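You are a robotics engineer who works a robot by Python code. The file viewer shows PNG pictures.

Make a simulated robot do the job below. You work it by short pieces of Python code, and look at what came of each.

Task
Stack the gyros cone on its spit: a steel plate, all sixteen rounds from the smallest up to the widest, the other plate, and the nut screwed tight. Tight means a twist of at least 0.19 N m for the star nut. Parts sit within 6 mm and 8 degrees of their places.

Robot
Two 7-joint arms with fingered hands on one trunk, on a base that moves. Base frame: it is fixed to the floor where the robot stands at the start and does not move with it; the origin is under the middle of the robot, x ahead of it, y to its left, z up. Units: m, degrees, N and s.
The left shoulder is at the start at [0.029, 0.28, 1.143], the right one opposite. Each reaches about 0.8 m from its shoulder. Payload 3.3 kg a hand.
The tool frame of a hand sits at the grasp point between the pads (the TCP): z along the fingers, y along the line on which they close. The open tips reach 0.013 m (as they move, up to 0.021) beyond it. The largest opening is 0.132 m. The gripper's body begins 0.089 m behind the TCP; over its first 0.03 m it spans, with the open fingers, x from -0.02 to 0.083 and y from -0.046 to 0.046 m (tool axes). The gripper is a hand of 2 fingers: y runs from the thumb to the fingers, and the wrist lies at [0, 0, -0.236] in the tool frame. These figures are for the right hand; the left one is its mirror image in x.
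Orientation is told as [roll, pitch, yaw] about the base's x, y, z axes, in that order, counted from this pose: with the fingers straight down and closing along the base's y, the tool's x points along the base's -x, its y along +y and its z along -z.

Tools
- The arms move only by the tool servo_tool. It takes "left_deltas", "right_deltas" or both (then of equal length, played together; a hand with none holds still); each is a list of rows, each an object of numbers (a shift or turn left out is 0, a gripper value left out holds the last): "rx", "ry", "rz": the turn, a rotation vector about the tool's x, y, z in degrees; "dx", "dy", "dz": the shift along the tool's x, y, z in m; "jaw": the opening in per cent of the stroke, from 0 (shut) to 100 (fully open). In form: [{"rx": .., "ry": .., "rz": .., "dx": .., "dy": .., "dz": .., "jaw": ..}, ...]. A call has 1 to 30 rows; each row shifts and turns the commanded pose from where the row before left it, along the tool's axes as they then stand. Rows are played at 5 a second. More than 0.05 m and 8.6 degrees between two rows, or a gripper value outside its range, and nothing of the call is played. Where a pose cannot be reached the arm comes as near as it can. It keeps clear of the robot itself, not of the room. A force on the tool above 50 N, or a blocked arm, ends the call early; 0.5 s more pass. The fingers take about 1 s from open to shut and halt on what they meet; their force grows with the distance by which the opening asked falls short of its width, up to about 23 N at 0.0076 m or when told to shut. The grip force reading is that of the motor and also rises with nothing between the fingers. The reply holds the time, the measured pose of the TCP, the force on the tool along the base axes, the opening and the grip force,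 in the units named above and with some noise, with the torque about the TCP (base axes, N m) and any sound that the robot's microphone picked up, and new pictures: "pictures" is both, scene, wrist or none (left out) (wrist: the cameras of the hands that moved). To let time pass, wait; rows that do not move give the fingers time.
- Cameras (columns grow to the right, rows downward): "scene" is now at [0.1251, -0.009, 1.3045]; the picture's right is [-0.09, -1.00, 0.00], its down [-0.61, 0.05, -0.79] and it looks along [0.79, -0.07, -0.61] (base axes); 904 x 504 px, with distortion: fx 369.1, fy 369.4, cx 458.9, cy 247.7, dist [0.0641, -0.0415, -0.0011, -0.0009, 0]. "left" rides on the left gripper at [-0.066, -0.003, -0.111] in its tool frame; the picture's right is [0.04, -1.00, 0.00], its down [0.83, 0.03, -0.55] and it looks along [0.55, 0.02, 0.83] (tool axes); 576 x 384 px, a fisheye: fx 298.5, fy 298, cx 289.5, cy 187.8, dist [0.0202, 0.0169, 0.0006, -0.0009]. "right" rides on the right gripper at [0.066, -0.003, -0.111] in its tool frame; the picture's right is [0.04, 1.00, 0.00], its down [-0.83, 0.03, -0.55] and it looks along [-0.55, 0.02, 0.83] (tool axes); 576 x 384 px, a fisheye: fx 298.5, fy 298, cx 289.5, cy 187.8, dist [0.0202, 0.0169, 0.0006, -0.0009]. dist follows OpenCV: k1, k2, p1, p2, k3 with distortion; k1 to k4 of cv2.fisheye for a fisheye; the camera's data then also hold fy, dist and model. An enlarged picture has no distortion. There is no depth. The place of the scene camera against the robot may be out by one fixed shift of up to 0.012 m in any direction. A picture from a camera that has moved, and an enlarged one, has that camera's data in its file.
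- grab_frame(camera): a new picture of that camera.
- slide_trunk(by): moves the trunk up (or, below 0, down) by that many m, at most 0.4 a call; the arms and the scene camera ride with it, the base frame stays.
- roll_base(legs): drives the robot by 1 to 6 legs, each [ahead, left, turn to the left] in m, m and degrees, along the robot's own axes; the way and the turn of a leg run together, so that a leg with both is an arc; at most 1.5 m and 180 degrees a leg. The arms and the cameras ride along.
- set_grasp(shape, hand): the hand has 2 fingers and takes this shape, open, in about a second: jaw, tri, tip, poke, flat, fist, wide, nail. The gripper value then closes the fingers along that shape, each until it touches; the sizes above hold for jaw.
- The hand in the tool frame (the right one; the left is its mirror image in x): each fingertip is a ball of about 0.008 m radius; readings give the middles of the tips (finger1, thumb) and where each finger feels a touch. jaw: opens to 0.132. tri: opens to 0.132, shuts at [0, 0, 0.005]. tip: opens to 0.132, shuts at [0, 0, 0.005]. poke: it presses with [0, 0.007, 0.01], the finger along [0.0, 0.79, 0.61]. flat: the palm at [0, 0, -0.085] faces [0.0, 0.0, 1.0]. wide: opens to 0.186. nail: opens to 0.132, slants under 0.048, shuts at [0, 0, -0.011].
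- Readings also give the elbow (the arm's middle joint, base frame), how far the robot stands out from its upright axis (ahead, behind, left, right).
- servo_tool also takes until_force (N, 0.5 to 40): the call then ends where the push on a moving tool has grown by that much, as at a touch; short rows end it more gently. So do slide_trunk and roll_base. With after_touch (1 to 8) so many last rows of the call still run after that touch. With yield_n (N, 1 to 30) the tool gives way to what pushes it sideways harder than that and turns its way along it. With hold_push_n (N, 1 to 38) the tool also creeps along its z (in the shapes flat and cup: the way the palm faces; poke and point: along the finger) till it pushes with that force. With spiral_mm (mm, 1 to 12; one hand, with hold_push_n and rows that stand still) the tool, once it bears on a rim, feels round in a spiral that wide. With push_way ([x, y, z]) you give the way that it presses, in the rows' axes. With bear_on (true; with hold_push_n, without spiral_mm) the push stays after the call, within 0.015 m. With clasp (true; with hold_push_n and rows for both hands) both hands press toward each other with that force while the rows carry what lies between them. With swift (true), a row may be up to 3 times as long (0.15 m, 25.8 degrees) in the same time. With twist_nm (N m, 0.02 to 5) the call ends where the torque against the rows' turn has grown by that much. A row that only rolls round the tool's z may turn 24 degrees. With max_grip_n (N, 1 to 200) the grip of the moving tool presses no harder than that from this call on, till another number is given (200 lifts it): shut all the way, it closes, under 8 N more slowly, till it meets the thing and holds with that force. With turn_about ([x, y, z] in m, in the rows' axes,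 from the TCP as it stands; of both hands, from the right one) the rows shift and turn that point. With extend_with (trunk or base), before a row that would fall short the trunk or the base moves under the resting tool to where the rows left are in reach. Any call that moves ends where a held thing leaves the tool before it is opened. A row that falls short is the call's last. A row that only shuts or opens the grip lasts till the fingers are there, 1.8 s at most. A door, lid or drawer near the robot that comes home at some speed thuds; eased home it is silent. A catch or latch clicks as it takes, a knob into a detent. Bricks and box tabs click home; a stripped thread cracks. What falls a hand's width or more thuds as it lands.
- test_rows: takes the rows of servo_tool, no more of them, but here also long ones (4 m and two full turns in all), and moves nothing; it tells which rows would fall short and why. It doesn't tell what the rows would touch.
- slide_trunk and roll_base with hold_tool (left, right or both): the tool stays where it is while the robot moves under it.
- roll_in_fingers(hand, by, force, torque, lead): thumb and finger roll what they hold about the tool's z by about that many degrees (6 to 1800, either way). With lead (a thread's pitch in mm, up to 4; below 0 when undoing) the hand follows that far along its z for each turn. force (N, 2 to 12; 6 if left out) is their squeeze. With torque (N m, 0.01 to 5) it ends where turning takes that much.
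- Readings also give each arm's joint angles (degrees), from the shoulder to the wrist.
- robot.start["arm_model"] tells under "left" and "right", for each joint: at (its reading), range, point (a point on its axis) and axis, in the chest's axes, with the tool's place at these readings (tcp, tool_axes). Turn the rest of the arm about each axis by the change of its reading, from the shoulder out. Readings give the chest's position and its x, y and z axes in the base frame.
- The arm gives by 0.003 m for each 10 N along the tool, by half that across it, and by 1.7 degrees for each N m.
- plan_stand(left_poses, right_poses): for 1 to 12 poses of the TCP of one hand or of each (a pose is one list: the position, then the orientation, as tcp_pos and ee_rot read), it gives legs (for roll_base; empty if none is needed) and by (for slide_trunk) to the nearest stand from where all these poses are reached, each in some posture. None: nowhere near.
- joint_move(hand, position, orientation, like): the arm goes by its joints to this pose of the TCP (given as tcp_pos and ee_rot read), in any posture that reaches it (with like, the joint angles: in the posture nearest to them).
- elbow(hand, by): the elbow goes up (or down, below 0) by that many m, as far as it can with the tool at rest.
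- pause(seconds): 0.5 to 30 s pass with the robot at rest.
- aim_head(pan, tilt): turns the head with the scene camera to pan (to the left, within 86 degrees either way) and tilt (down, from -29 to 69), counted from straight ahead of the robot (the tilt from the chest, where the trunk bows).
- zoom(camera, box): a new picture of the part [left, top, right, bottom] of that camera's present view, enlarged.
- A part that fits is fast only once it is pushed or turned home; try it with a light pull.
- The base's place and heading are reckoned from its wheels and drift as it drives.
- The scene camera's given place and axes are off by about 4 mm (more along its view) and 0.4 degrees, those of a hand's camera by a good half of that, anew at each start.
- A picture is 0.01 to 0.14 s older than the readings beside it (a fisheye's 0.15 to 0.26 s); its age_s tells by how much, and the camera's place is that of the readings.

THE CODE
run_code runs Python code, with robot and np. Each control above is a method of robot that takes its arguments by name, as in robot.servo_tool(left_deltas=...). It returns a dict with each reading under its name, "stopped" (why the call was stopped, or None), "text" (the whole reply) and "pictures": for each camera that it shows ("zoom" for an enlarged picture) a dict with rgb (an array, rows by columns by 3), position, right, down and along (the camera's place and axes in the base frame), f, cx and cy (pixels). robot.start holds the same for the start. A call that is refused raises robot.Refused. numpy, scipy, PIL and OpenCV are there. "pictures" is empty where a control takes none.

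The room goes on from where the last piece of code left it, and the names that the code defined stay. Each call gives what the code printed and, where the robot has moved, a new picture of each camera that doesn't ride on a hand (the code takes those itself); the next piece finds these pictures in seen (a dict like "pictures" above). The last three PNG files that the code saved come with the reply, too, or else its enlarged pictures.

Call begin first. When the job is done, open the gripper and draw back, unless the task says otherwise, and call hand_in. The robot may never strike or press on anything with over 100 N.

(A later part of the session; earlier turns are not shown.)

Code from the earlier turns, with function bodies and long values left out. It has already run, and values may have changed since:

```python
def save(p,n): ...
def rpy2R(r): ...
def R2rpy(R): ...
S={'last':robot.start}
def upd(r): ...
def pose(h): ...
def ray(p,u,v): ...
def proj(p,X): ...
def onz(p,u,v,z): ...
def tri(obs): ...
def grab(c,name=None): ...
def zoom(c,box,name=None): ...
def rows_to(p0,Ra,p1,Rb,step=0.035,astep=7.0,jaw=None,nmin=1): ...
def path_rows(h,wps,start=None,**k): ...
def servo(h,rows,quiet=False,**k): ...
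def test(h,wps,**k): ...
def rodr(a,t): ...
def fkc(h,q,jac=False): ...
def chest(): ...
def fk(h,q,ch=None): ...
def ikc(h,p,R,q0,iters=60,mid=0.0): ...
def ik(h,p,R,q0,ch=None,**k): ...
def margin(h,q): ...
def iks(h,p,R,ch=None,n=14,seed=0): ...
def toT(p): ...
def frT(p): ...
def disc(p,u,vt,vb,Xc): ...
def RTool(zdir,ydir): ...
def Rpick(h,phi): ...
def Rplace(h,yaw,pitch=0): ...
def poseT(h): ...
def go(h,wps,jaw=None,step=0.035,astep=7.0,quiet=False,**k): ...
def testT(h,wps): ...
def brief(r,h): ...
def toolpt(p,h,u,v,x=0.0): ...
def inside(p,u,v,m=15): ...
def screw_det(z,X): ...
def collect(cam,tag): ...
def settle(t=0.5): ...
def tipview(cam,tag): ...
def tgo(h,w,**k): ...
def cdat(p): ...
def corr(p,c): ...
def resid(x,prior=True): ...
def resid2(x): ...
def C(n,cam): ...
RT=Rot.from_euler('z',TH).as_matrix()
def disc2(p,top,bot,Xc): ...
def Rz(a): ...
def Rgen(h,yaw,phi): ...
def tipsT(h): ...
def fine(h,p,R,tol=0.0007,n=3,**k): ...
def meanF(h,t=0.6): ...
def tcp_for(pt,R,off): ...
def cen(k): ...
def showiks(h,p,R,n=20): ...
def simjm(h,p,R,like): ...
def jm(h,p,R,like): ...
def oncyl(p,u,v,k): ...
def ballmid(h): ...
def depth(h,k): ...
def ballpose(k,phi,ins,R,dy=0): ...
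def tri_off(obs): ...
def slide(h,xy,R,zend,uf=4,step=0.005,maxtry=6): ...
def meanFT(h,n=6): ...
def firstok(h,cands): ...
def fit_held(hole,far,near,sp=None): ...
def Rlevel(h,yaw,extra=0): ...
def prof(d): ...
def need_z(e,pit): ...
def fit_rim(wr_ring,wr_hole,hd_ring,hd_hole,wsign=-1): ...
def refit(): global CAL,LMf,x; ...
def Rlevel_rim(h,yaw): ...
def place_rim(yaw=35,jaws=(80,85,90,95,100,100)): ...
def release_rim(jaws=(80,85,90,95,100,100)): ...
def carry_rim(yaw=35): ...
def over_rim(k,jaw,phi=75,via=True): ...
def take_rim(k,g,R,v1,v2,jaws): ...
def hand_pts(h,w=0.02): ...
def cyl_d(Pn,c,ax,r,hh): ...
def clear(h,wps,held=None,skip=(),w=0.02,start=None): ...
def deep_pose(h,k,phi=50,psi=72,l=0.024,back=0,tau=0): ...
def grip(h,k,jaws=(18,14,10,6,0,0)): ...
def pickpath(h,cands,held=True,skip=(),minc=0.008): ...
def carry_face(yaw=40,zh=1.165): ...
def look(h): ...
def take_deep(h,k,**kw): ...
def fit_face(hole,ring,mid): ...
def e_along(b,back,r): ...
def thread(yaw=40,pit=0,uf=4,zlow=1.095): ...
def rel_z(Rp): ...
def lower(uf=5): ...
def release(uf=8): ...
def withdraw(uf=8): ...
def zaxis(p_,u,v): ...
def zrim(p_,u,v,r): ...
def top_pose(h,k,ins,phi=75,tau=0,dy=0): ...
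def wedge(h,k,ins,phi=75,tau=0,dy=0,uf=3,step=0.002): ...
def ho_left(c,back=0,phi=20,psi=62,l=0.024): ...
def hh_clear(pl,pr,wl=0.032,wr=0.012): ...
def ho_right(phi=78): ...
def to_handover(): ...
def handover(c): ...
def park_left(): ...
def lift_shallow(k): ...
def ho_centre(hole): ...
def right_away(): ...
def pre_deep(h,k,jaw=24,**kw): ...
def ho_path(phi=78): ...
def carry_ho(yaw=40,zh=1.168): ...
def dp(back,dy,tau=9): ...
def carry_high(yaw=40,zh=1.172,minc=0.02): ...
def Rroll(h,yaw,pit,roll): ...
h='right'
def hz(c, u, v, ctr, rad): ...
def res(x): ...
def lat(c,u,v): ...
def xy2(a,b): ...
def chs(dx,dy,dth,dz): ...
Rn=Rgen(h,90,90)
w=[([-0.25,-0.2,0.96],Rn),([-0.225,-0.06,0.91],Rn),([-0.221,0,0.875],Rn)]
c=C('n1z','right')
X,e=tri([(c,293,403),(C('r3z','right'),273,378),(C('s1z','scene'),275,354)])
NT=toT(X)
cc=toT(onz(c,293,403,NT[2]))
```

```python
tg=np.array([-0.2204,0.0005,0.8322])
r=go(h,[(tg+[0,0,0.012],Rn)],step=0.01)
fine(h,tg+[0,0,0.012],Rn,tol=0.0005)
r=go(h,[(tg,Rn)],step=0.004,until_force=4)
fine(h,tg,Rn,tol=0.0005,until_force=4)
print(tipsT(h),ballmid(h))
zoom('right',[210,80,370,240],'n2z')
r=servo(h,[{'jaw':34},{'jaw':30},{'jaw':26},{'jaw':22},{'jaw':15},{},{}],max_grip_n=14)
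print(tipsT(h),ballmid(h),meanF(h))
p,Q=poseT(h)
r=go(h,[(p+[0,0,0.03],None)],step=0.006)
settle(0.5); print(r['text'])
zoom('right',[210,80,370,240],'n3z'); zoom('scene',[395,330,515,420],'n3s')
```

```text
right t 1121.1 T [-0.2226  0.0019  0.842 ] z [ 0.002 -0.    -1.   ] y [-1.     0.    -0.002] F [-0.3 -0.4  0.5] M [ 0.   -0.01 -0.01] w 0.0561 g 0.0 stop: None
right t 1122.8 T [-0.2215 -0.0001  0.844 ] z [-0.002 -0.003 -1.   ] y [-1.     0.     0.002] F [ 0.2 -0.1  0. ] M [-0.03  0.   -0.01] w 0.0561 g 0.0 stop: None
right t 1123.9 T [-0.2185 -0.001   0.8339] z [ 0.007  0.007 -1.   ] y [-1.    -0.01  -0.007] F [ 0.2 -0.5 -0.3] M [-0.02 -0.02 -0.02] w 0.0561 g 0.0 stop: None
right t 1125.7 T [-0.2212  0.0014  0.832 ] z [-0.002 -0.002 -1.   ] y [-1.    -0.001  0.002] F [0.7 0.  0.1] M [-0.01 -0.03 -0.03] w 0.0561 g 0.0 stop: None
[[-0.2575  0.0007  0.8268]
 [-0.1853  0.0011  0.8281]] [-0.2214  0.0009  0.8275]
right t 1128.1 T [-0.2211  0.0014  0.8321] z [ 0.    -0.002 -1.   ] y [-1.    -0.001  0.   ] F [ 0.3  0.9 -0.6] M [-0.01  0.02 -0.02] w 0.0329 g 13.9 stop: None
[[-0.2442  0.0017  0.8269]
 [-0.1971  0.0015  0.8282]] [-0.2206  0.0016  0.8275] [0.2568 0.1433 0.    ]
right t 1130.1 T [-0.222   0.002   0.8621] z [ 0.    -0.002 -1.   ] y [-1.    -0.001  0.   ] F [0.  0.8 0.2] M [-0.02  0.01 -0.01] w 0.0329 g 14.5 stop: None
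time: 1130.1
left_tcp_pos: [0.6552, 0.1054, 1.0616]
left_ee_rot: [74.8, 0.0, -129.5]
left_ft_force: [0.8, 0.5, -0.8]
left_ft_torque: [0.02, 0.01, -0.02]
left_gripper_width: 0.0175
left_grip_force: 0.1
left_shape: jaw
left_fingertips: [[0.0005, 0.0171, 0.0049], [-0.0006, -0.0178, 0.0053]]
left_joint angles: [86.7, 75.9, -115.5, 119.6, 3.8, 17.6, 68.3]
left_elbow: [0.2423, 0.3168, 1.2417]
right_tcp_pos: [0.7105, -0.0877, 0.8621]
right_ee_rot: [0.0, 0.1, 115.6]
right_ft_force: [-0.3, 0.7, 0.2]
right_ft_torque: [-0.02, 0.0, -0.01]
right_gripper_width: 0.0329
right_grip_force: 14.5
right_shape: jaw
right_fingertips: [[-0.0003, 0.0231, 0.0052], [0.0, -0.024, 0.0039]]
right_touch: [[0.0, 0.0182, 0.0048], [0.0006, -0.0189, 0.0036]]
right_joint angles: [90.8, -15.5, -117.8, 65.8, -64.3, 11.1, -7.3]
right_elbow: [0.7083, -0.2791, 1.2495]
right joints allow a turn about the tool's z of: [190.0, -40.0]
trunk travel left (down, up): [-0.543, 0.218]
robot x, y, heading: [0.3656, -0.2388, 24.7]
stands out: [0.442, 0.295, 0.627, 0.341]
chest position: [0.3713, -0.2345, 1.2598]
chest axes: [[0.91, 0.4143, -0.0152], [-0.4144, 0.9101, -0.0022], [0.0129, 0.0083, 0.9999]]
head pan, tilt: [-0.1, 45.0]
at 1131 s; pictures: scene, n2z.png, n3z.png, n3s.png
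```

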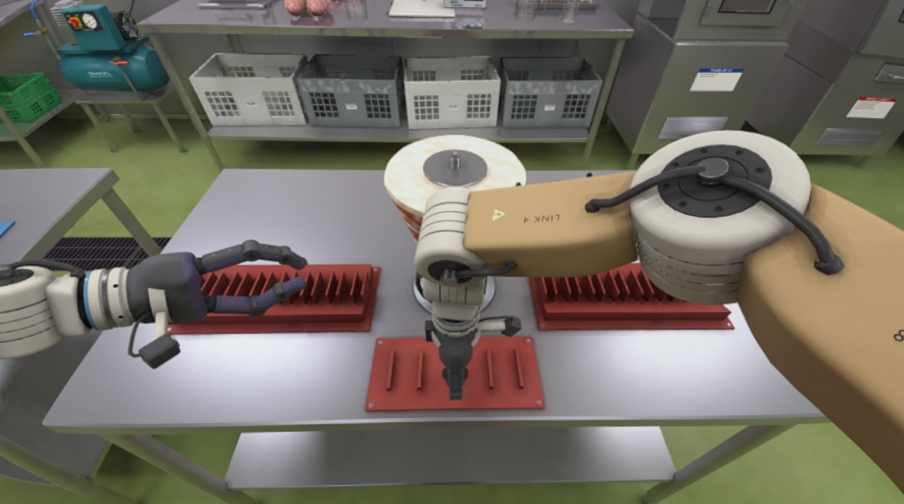

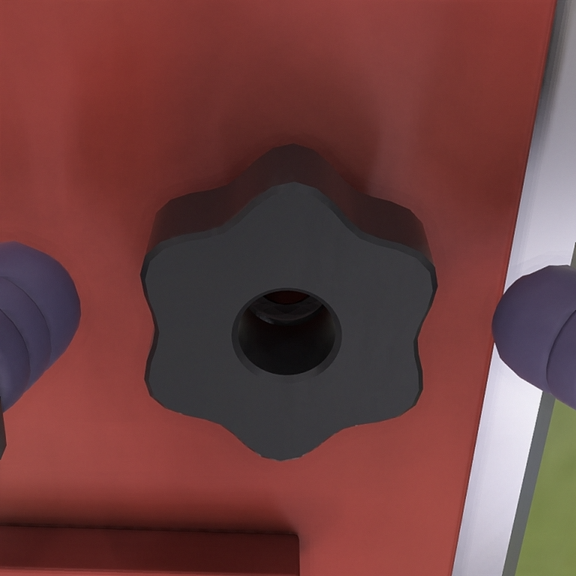

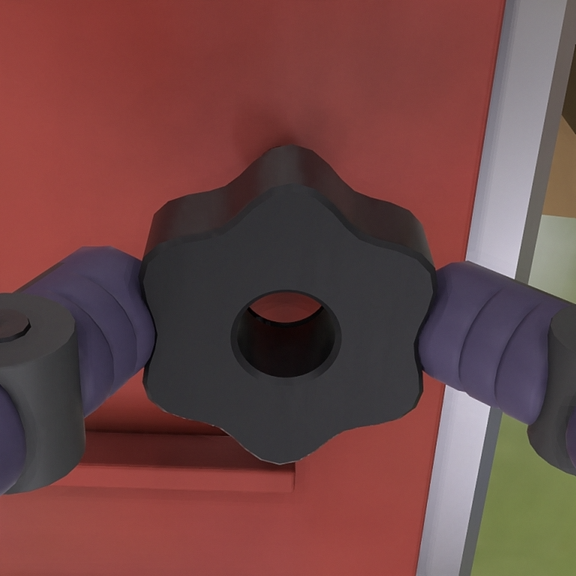

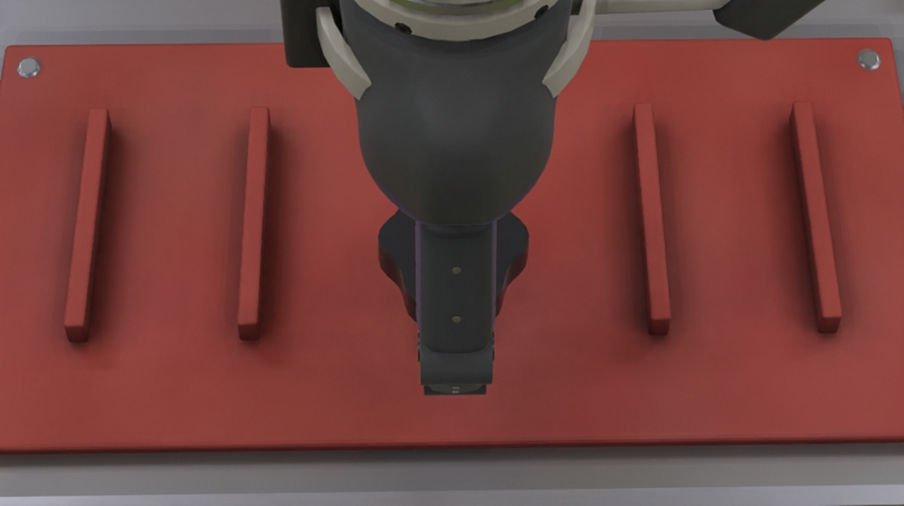

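```python
w=[([-0.228,-0.01,0.92],Rn),([-0.235,-0.06,1.06],Rn)]
print(clear(h,w,w=0.035))
tgo(h,w,step=0.025); settle(0.5)
pl=grab('left','l1'); p,Q=poseT(h); uv=proj(pl,frT(p+[0,0,-0.01]))[0]; print(uv)
zoom('left',[uv[0]-35,uv[1]-35,uv[0]+35,uv[1]+35],'l1z'); zoom('scene',[395,330,515,420],'n4s')
```

```text
[(0.049, 'table', 0, 'hand0'), (0.054, 'stack', 0, 'hand9'), (0.157, 'spit', 0, 'hand9')]
right t 1132.9 T [-0.2364 -0.063   1.061 ] z [ 0.002  0.002 -1.   ] y [-1.    -0.001 -0.002] F [ 0.5 -0.4 -0.7] M [ 0.03 -0.   -0.01] w 0.0329 g 14.3 stop: None
[235.9701 -67.3658]
Traceback (most recent call last):
  File "code142", line 5, in <module>
    zoom('left',[uv[0]-35,uv[1]-35,uv[0]+35,uv[1]+35],'l1z'); zoom('scene',[395,330,515,420],'n4s')
    ~~~~^^^^^^^^^^^^^^^^^^^^^^^^^^^^^^^^^^^^^^^^^^^^^^^^^^^^
  File "code2", line 51, in zoom
    r=robot.zoom(camera=c,box=[int(b) for b in box]); p=r['pictures']['zoom']
Refused: -102 is not a number from 0 to 384
at 1133 s; pictures: scene, l1.png
```

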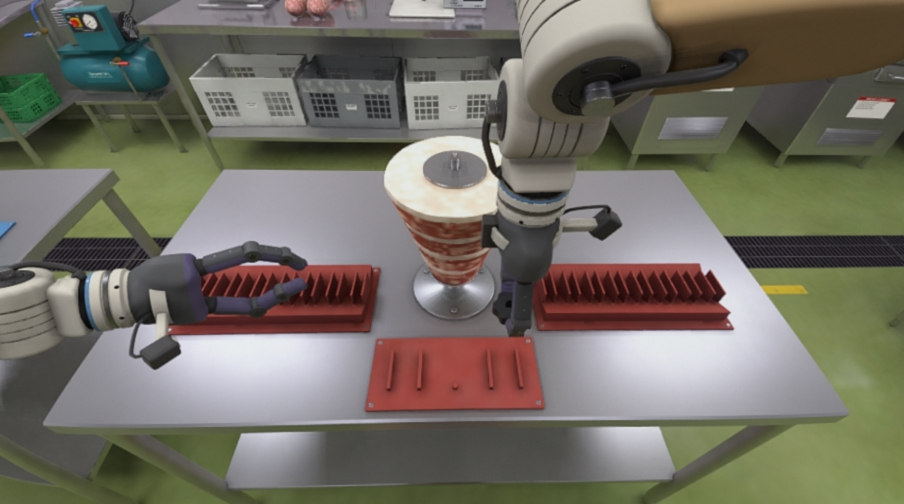

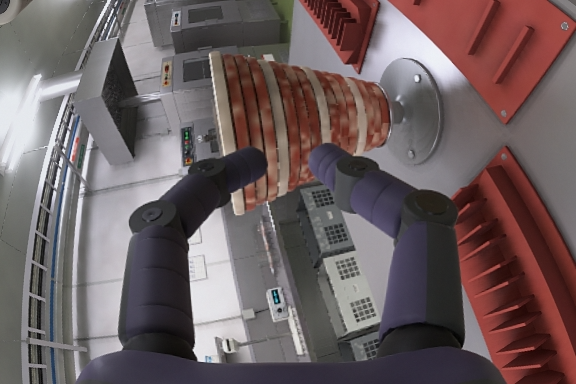

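```python
wl=[([-0.21,0.17,1.045],Rplace('left',92,5))]
print(testT('left',wl)[:150],clear('left',wl))
tgo('left',wl); settle(0.5)
def zoomat(cam,ptT,half,name):
    pl=grab(cam); u,v=proj(C(pl,cam),frT(ptT))[0]; H,W=pl['rgb'].shape[:2]
    hw=half*(1.78 if cam=='scene' else 1)
    u=np.clip(u,hw,W-hw); v=np.clip(v,half,H-half)
    return zoom(cam,[u-hw,v-half,u+hw,v+half],name)
p,Q=poseT(h)
zoomat('left',p+[0,0,-0.005],40,'l2z'); zoom('scene',[395,330,515,420],'n4s'); zoomat('scene',p+[0,0,-0.005],35,'n5s')
```

```text
every row is in reach
left fingertips at the last pose, as now bent (base frame): [[0.651, 0.062, 1.062], [0.65, 0.065, 1.027]] [(0.148, 'stack', 0, 'hand0'), (0.193, 'table', 0, 'hand9'), (0.251, 'spit', 0, 'hand0')]
left t 1134.7 T [-0.2097  0.1707  1.0446] z [-0.031 -0.996 -0.087] y [-0.006 -0.087  0.996] F [0.9 0.9 0.5] M [-0.02  0.02 -0.04] w 0.0175 g 0.1 stop: None
at 1135 s; pictures: scene, l2z.png, n4s.png, n5s.png
```

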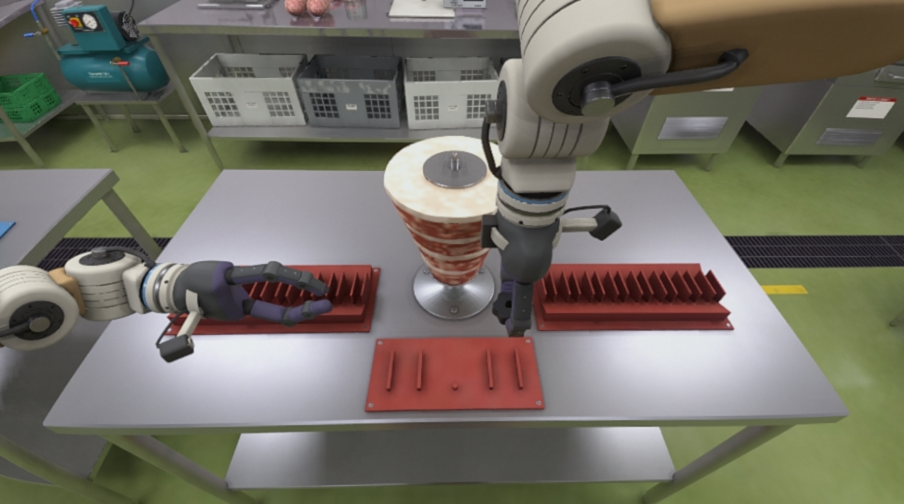

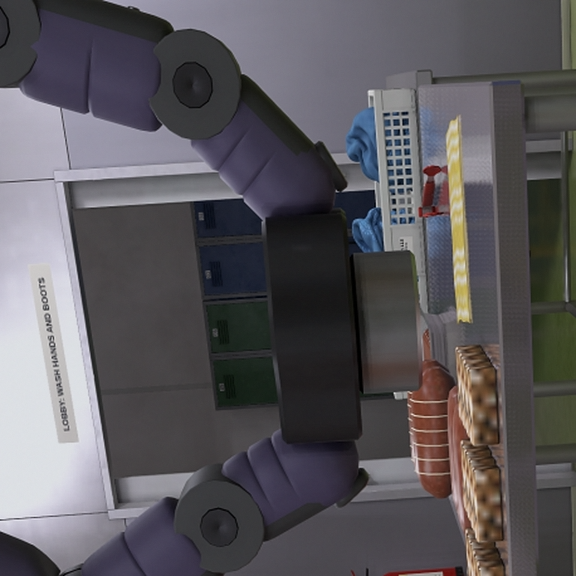

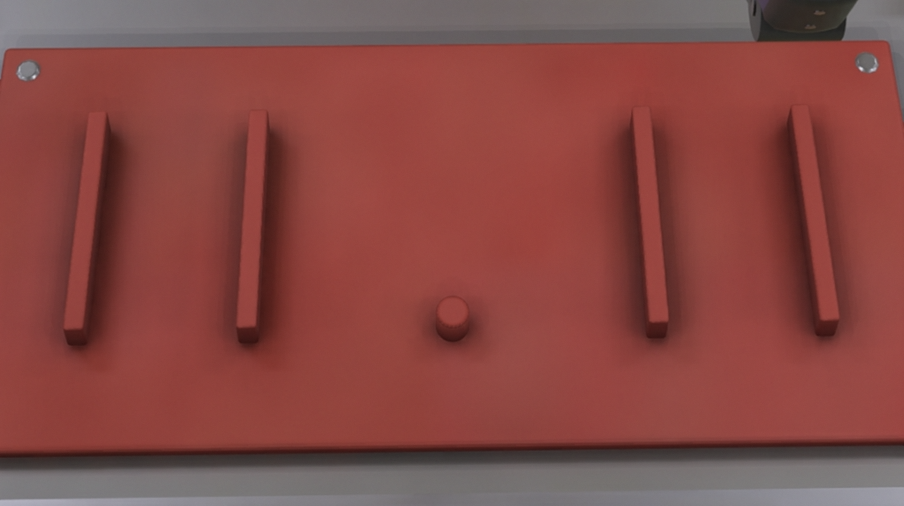

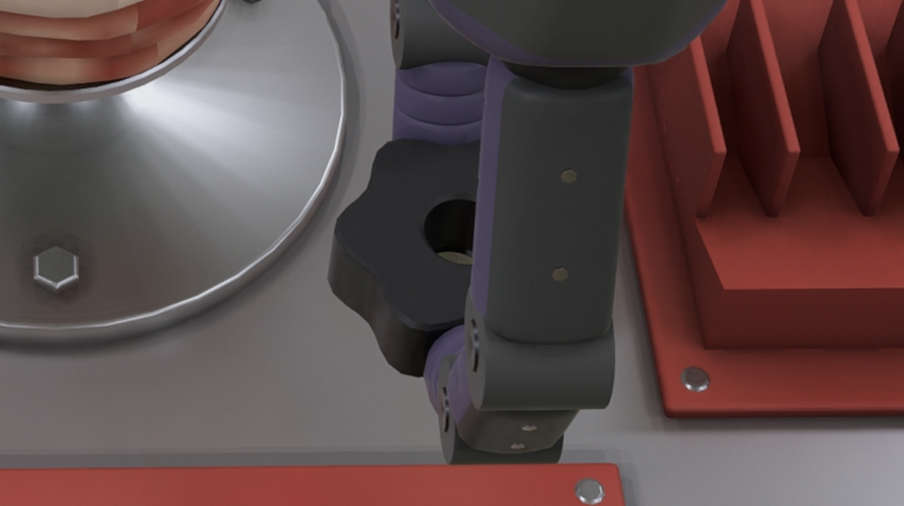

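```python
c=C('l2z','left'); p,Q=poseT(h)
def atY(c,u,v,pt):
    o,d=ray(c,u,v); o=toT(o); d=d@RT; n=np.r_[d[:2],0]; t=((pt-o)@n)/(d@n); return o+t*d
for nm,u,v in [('hub bot a',414,252),('hub bot b',420,389),('knob top a',266,218),('knob top b',279,440),('knob bot a',345,212),('knob bot b',361,438)]:
    print(nm,(atY(c,u,v,p)-p).round(4))
c3=C('n3z','right')
wl=[([-0.24,0.24,1.06],Rplace('left',75,10))]
print(testT('left',wl)[:150]); tgo('left',wl)
r=upd(robot.aim_head(pan=85,tilt=35)); save(r['pictures']['scene'],'hl.png')
r=upd(robot.aim_head(pan=-85,tilt=35)); save(r['pictures']['scene'],'hr.png')
r=upd(robot.aim_head(pan=0,tilt=45))
```

```text
hub bot a [-0.0098 -0.0007 -0.0266]
hub bot b [ 0.0132  0.0019 -0.0259]
knob top a [-0.0168 -0.0009 -0.    ]
knob top b [0.0204 0.0033 0.0017]
knob bot a [-0.017  -0.0009 -0.0144]
knob bot b [ 0.021   0.0035 -0.0139]
every row is in reach
left fingertips at the last pose, as now bent (base frame): [[0.597, 0.112, 1.077], [0.593, 0.116, 1.042]]
left t 1136.4 T [-0.2416  0.2382  1.0597] z [ 0.25  -0.952 -0.177] y [ 0.048 -0.17   0.984] F [-0.3  0.4  0.5] M [-0.03 -0.01 -0.02] w 0.0175 g 0.1 stop: None
at 1143 s; pictures: scene, hl.png, hr.png
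```

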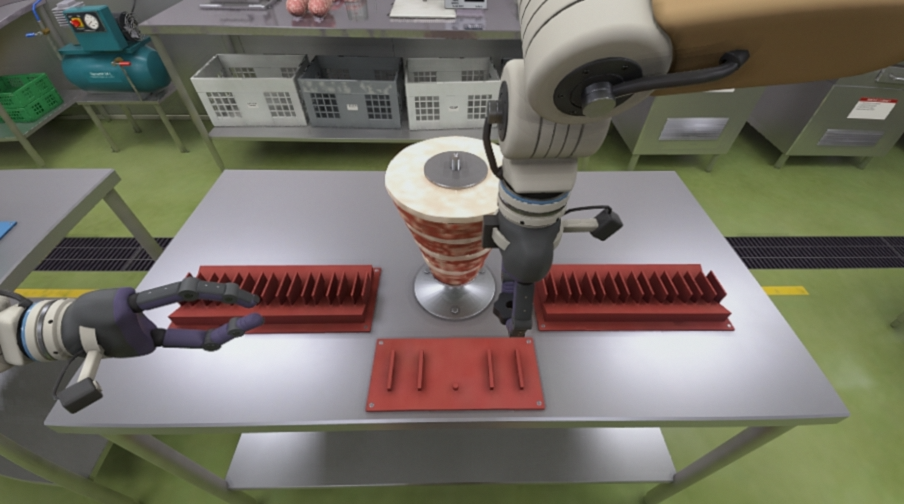

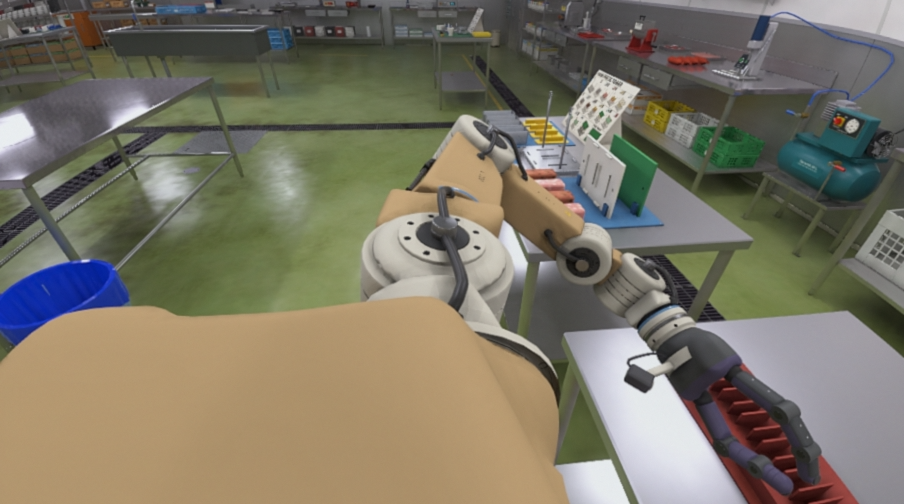

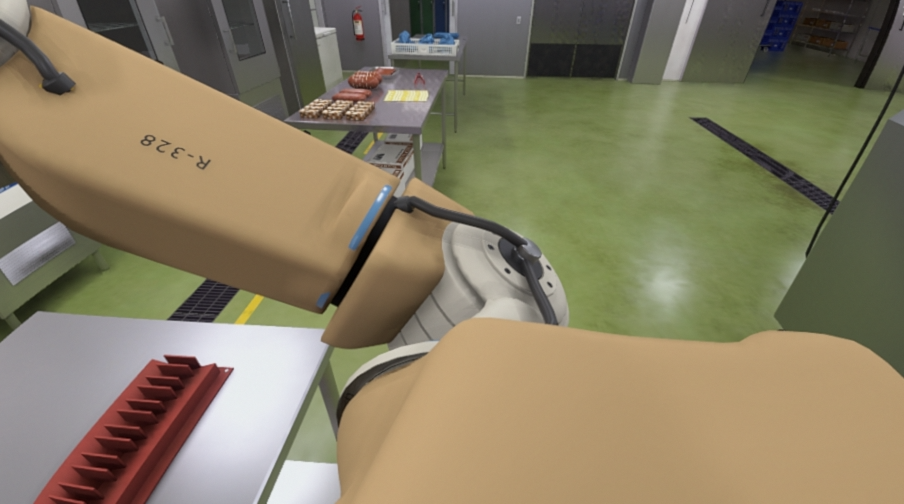

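```python
r=upd(robot.slide_trunk(by=0.19)); print(r['stopped'],r['trunk travel left (down, up)']); brief(r,'right'); brief(r,'left')
assert poseT('right')[0][2]>1.2 and not r['stopped']
r=upd(robot.roll_base(legs=[[-0.02,0.05,0],[0,0,37]],until_force=8)); print(r['text'])
print(toT(r['robot x, y, heading'][:2]+[0]))
brief(r,'right'); brief(r,'left')
r=upd(robot.aim_head(pan=-42,tilt=45))
```

```text
None [-0.733, 0.028]
right t 1146.3 T [-0.2357 -0.0619  1.2485] z [ 0.  0. -1.] y [-1.    -0.001  0.   ] F [-0.2  0.5  0.5] M [ 0.02  0.   -0.01] w 0.0329 g 14.0 stop: None
left t 1146.3 T [-0.2393  0.2399  1.25  ] z [ 0.25  -0.952 -0.177] y [ 0.048 -0.17   0.984] F [ 0.5 -0.2 -0.2] M [0.01 0.03 0.  ] w 0.0175 g 0.1 stop: None
time: 1153.2
left_tcp_pos: [0.2943, 0.2208, 1.2521]
left_ee_rot: [79.9, -0.1, -103.0]
left_ft_force: [0.6, 0.9, -0.2]
left_ft_torque: [0.02, 0.0, 0.01]
left_gripper_width: 0.0175
left_grip_force: 0.1
left_shape: jaw
left_fingertips: [[0.0005, 0.0171, 0.0049], [-0.0006, -0.0178, 0.0053]]
left_joint angles: [43.5, 82.7, -71.2, 113.5, -5.3, 40.7, 59.1]
left_elbow: [-0.1358, 0.1289, 1.4134]
right_tcp_pos: [0.5618, 0.0866, 1.2483]
right_ee_rot: [0.0, -0.1, 152.3]
right_ft_force: [0.3, 0.0, 0.9]
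right_ft_torque: [-0.02, 0.03, -0.04]
right_gripper_width: 0.0329
right_grip_force: 13.8
right_shape: jaw
right_fingertips: [[-0.0003, 0.0231, 0.0052], [0.0, -0.024, 0.0039]]
right_touch: [[0.0002, 0.0178, 0.0048], [-0.0004, -0.0198, 0.0039]]
right_joint angles: [112.6, 2.6, -96.7, 90.2, -84.1, 22.3, -3.6]
right_elbow: [0.6986, -0.0767, 1.5599]
trunk travel left (down, up): [-0.732, 0.028]
robot x, y, heading: [0.3264, -0.204, 61.1]
stands out: [0.431, 0.299, 0.632, 0.334]
chest position: [0.3258, -0.1957, 1.4505]
chest axes: [[0.4823, 0.876, -0.0031], [-0.876, 0.4823, -0.002], [-0.0003, 0.0037, 1.0]]
head pan, tilt: [0.1, 45.0]
[-0.6187  0.0625  0.    ]
right t 1153.2 T [-0.2811  0.2233  1.2483] z [-0.001  0.001 -1.   ] y [-0.801 -0.599  0.   ] F [ 0.3 -0.1  0.9] M [-0.01  0.04 -0.04] w 0.0329 g 13.8 stop: None
left t 1153.2 T [-0.4647  0.4597  1.2521] z [ 0.77  -0.613 -0.175] y [ 0.138 -0.108  0.985] F [ 0.9  0.6 -0.2] M [ 0.02 -0.01  0.01] w 0.0175 g 0.1 stop: None
at 1155 s; pictures: scene
```

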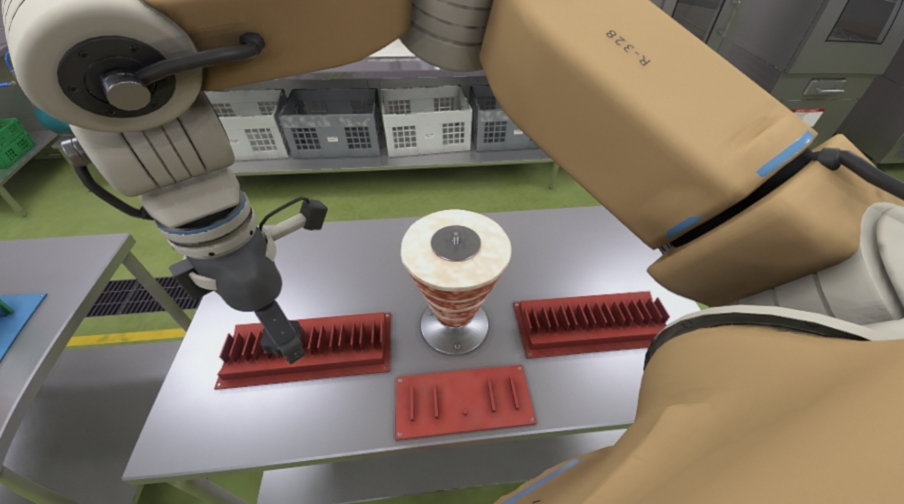

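```python
zoomat('scene',np.array([0,0,1.11]),25,'t1s')
for yaw in (0,60,120): showiks(h,[0,0,1.14],Rgen(h,yaw,90),n=10)
Rn=Rgen(h,120,90)
w=[([-0.15,0.1,1.23],Rn),([0,0,1.20],Rn),([0,0,1.11],Rn)]
print(testT(h,w)[:300])
```

```text
[ 101.   38. -119.   63.  -74.   18.   61.] m 10.0 [-0.15 -0.13  1.49]
    [ 101.   38. -119.   63.  -74.   18.    1.] m 10.0 [-0.15 -0.13  1.49]
    [102.  -3. 120.  66.  67.  23.  32.] m 17.0 [-0.2   0.01  1.5 ]
    [ 101.   38. -119.   63.  -74.   18.  -59.] m 10.0 [-0.15 -0.13  1.49]
every row is in reach
right fingertips at the last pose, as now bent (base frame): [[0.899, -0.014, 1.106], [0.925, 0.024, 1.107]]
at 1155 s; pictures: scene, t1s.png
```

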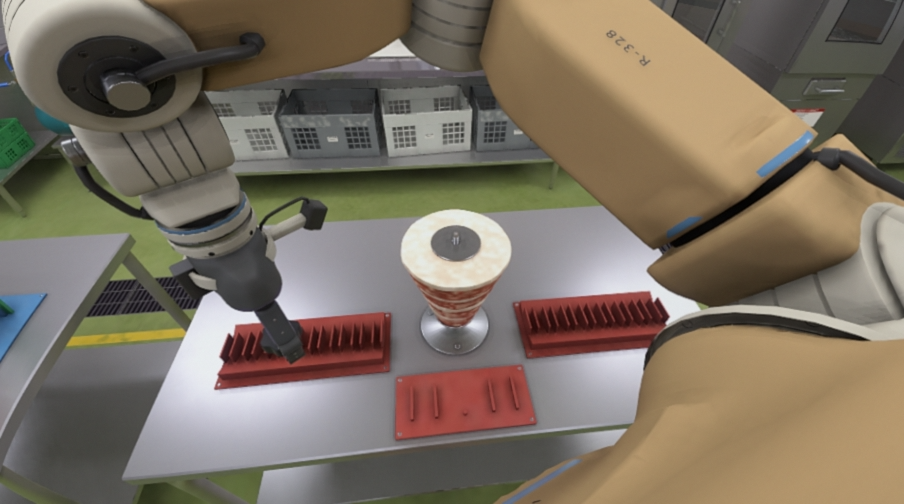

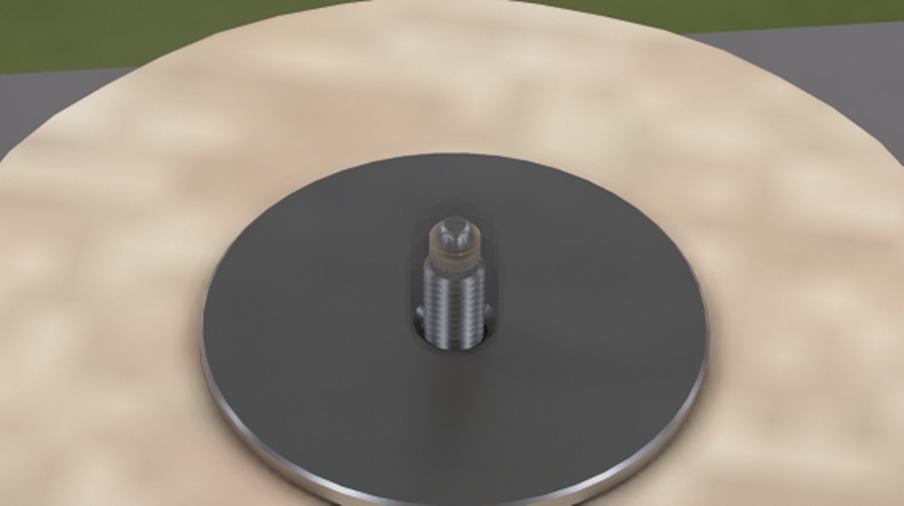

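```python
SP=toT(onz(C('t1s','scene'),455,224,1.1206)); print(SP)
w=[([-0.15,0.1,1.23],Rn),([SP[0],SP[1],1.20],Rn)]
tgo(h,w,step=0.025)
fine(h,np.array([SP[0],SP[1],1.20]),Rn); settle(0.6); print(S['last'][h+'_joint angles'])
def roll(h,deg,dz=0.0,per=20,**k):
    n=max(1,int(np.ceil(abs(deg)/per)))
    return servo(h,[{'rz':deg/n,'dz':dz/n} for i in range(n)],**k)
grab('right','u0'); zoom('right',[250,60,330,140],'u1')
roll(h,90); settle(0.6); zoom('right',[250,60,330,140],'u2')
roll(h,90); settle(0.6); zoom('right',[250,60,330,140],'u3'); print(S['last'][h+'_joint angles'])
```

```text
[-0.0012  0.0012  1.1206]
right t 1158.5 T [-0.0013 -0.0023  1.201 ] z [ 0.003  0.002 -1.   ] y [-0.865 -0.501 -0.003] F [-0.3 -0.1 -1. ] M [-0.   -0.01 -0.03] w 0.0329 g 13.6 stop: None
right t 1161.0 T [-0.0012  0.0003  1.1997] z [ 0.002 -0.001 -1.   ] y [-0.866 -0.5   -0.002] F [-0.7 -0.3 -1. ] M [ 0.01 -0.   -0.02] w 0.0329 g 14.0 stop: None
[117.4, 35.1, -136.5, 71.4, -68.2, 30.0, -51.2]
right t 1163.1 T [-0.0018  0.0019  1.1995] z [-0.002 -0.007 -1.   ] y [-0.501  0.865 -0.005] F [ 0.9 -0.3 -0.6] M [-0.02 -0.02  0.04] w 0.0329 g 14.0 stop: None
right t 1165.1 T [0.0002 0.0005 1.1998] z [ 0.001 -0.002 -1.   ] y [0.867 0.498 0.   ] F [-1.4  0.6  0.2] M [-0.03  0.    0.  ] w 0.0329 g 13.8 stop: None
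[112.4, 36.7, -125.2, 66.9, -77.3, 24.5, 123.0]
at 1166 s; pictures: scene, u1.png, u2.png, u3.png
```

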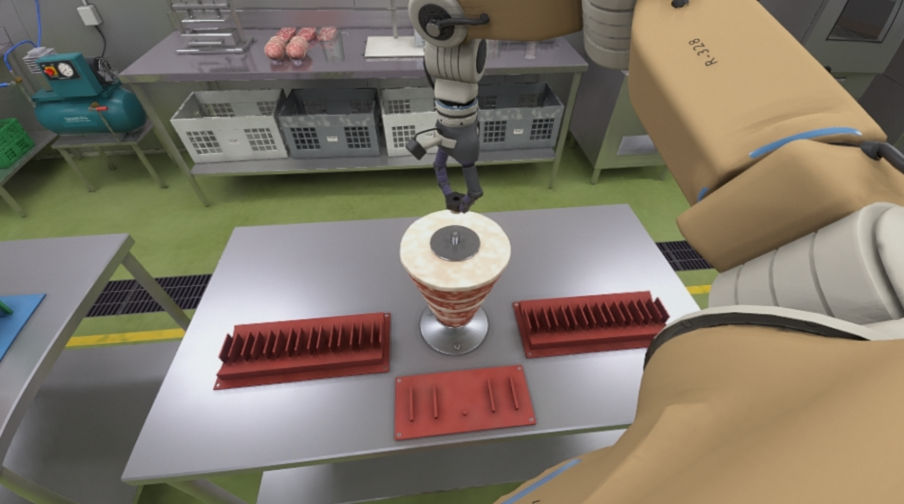

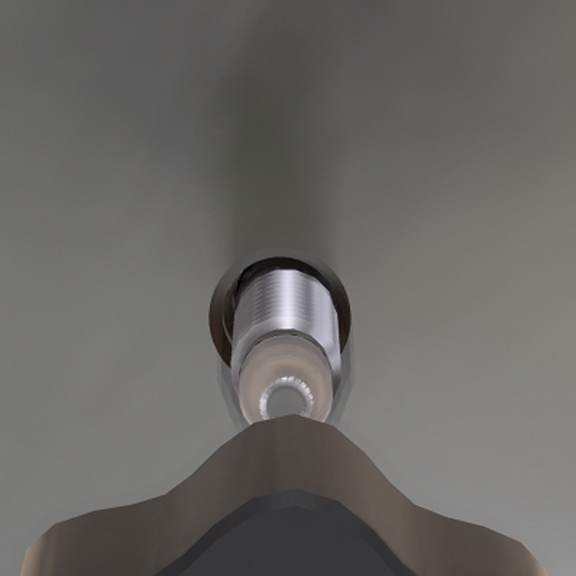

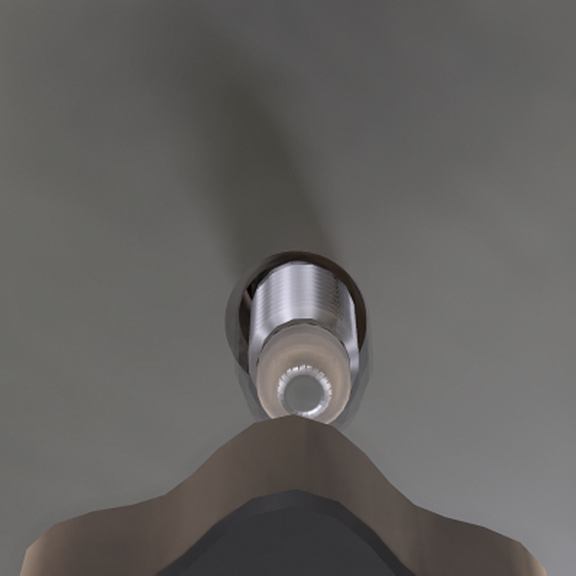

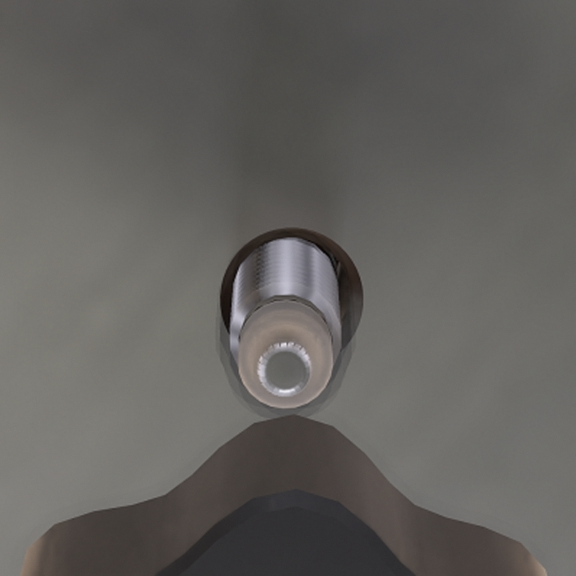

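```python
X,e=tri([(C('u1','right'),286,403),(C('u2','right'),304,393),(C('u3','right'),284,370)]); TIP=toT(X); print(TIP,e)
zoom('right',[210,80,370,240],'u4'); c=C('u4','right'); p,Q=poseT(h)
NO=Q.T@(toT(onz(c,286,334,p[2]+0.001))-p); print('nut top centre in tool',NO)
for pos,yaw in (([-0.26,0.24,1.11],75),([-0.30,0.25,1.11],70),([-0.33,0.28,1.11],70),([-0.36,0.30,1.11],65)):
    wl=[(pos,Rplace('left',yaw,0))]; print(pos,testT('left',wl)[:150])
```

```text
[-0.001   0.0014  1.1202] [0.0004608865782975598, 0.0005361927721182351, 0.0001672686686762696]
nut top centre in tool [ 0.0002 -0.0001 -0.001 ]
[-0.26, 0.24, 1.11] left hand would fall short: row 1 (row 1: the arm is stretched; short by 0.02 m and 2.0 degrees; the last pose is in reach with the trunk moved by -0.
[-0.3, 0.25, 1.11] every row is in reach
left fingertips at the last pose, as now bent (base frame): [[0.537, 0.099, 1.128], [0.537, 0.099, 1.093]]
[-0.33, 0.28, 1.11] every row is in reach
left fingertips at the last pose, as now bent (base frame): [[0.497, 0.113, 1.128], [0.497, 0.113, 1.093]]
[-0.36, 0.3, 1.11] every row is in reach
left fingertips at the last pose, as now bent (base frame): [[0.461, 0.118, 1.128], [0.461, 0.118, 1.093]]
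at 1166 s; pictures: scene, u4.png
```

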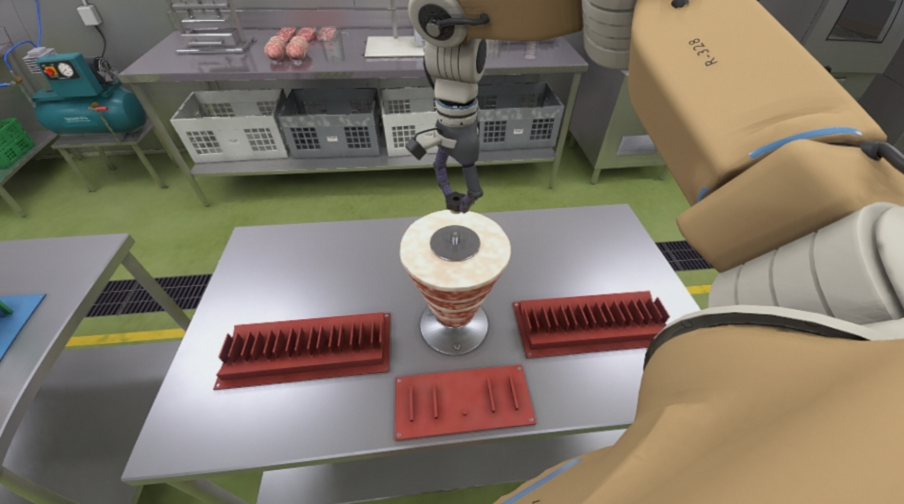

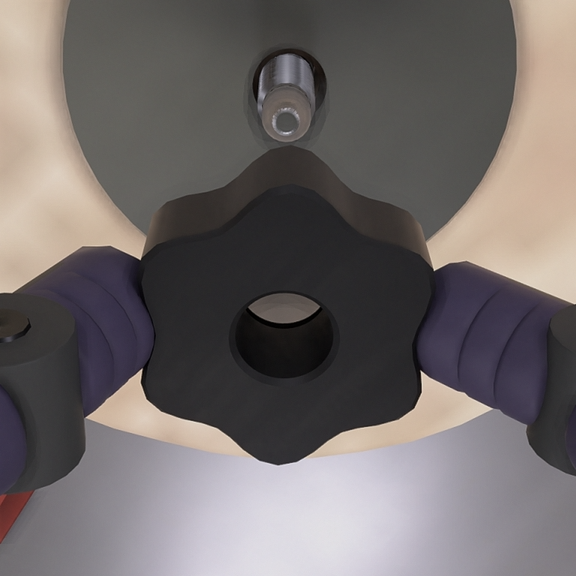

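```python
tgo('left',[([-0.30,0.25,1.105],Rplace('left',68,0))],jaw=50)
AX=TIP[:2].copy()
def Ry(yaw): return Rgen('right',yaw,90)
def yawnow():
    y=poseT('right')[1][:,1]; return np.degrees(np.arctan2(y[1],y[0]))-90
print('yaw',yawnow())
roll(h,-255); print(S['last'][h+'_joint angles'], yawnow()%360)
YS=195
go(h,[(np.r_[AX,1.165],Ry(YS))],step=0.012)
fine(h,np.r_[AX,1.151],Ry(YS),tol=0.0005); settle(0.5); print(S['last'][h+'_joint angles']); brief(S['last'],h)
zoomat('left',np.r_[AX,1.12],25,'v1l'); zoomat('scene',np.r_[AX,1.125],25,'v1s')
```

```text
left t 1168.6 T [-0.299   0.2497  1.1041] z [ 0.374 -0.927 -0.   ] y [0.008 0.003 1.   ] F [-0.6  0.3 -0.3] M [-0.04  0.01  0.  ] w 0.0656 g 0.0 stop: None
yaw -59.919999999999995
right t 1172.3 T [-0.0011  0.002   1.2004] z [-0.001 -0.002 -1.   ] y [ 0.255 -0.967  0.002] F [ 0.4 -0.1 -0.6] M [-0.01 -0.03  0.05] w 0.0329 g 14.3 stop: None
[116.5, 35.3, -133.9, 71.0, -70.4, 28.9, -126.8] 194.78017453301382
right t 1173.3 T [-0.0013 -0.0006  1.1649] z [ 0.003 -0.003 -1.   ] y [ 0.258 -0.966  0.003] F [-0.4  1.1  0.1] M [ 0.01  0.04 -0.01] w 0.0329 g 13.8 stop: None
right t 1175.0 T [-0.0008  0.002   1.1496] z [-0.003  0.003 -1.   ] y [ 0.262 -0.965 -0.003] F [ 0.  -0.1 -0.1] M [-0.01 -0.03  0.01] w 0.0329 g 14.0 stop: None
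[108.7, 37.0, -130.4, 70.4, -66.9, 23.4, -126.7]
right t 1175.5 T [-0.0009  0.0024  1.1498] z [ 0.     0.006 -1.   ] y [ 0.265 -0.964 -0.005] F [-1.2 -0.5  0.2] M [-0.01 -0.   -0.02] w 0.0329 g 14.2 stop: None
at 1175 s; pictures: scene, v1l.png, v1s.png
```

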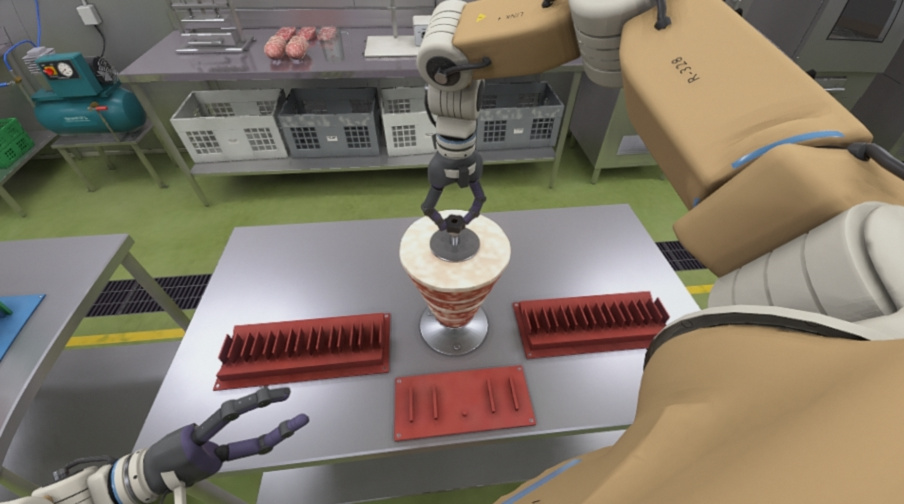

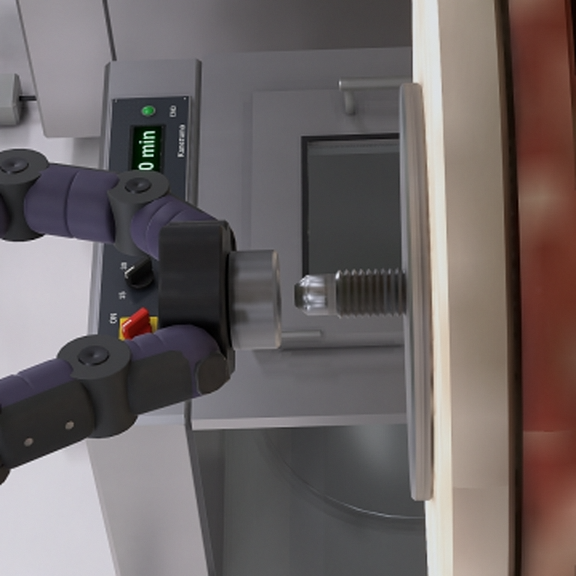

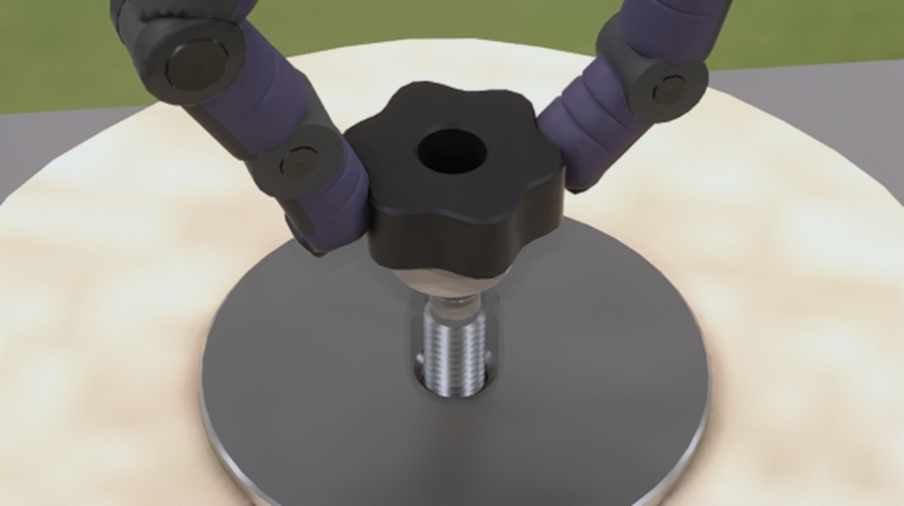

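```python
r=go(h,[(np.r_[AX,1.148],Ry(YS))],step=0.001,until_force=3)
for i in range(3):
    p,Q=poseT(h)
    r=go(h,[(np.r_[AX,max(1.130,p[2]-0.018)],Ry(YS))],step=0.0012,until_force=3)
    F=meanF(h); print(F.round(1),poseT(h)[0])
    if F[2]>1.2 or poseT(h)[0][2]<1.131: break
print(r['text'][:400])
zoomat('left',np.r_[AX,1.115],25,'v2l'); zoomat('scene',np.r_[AX,1.12],25,'v2s')
```

```text
right t 1176.5 T [-0.0025 -0.0001  1.1476] z [-0.003 -0.003 -1.   ] y [ 0.257 -0.966  0.002] F [ 0.   0.  -0.7] M [ 0.   -0.02 -0.01] w 0.0329 g 14.2 stop: None
right t 1180.0 T [-0.0011  0.0024  1.1292] z [-0.002 -0.004 -1.   ] y [ 0.257 -0.966  0.003] F [ 0.  -2.5 -1.2] M [-0.03  0.    0.02] w 0.033 g 13.9 stop: None
[ 0.  -1.2 -0.5] [-0.001   0.0024  1.1291]
time: 1180.0
left_tcp_pos: [0.5345, 0.1026, 1.1045]
left_ee_rot: [90.0, -0.5, -132.6]
left_ft_force: [0.5, 0.2, 0.4]
left_ft_torque: [0.0, 0.04, -0.02]
left_gripper_width: 0.0656
left_grip_force: 0.1
left_shape: jaw
left_fingertips: [[0.0002, 0.0403, 0.0045], [0.0, -0.0411, 0.0045]]
left_joint angles: [52.3, 13.7, -93.2, 48.1, -13.5, 65.8, 39.5]
left_elbow: [0.1641, 0.1712, 1.2711]
right_tcp_pos:
at 1181 s; pictures: scene, v2l.png, v2s.png
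```

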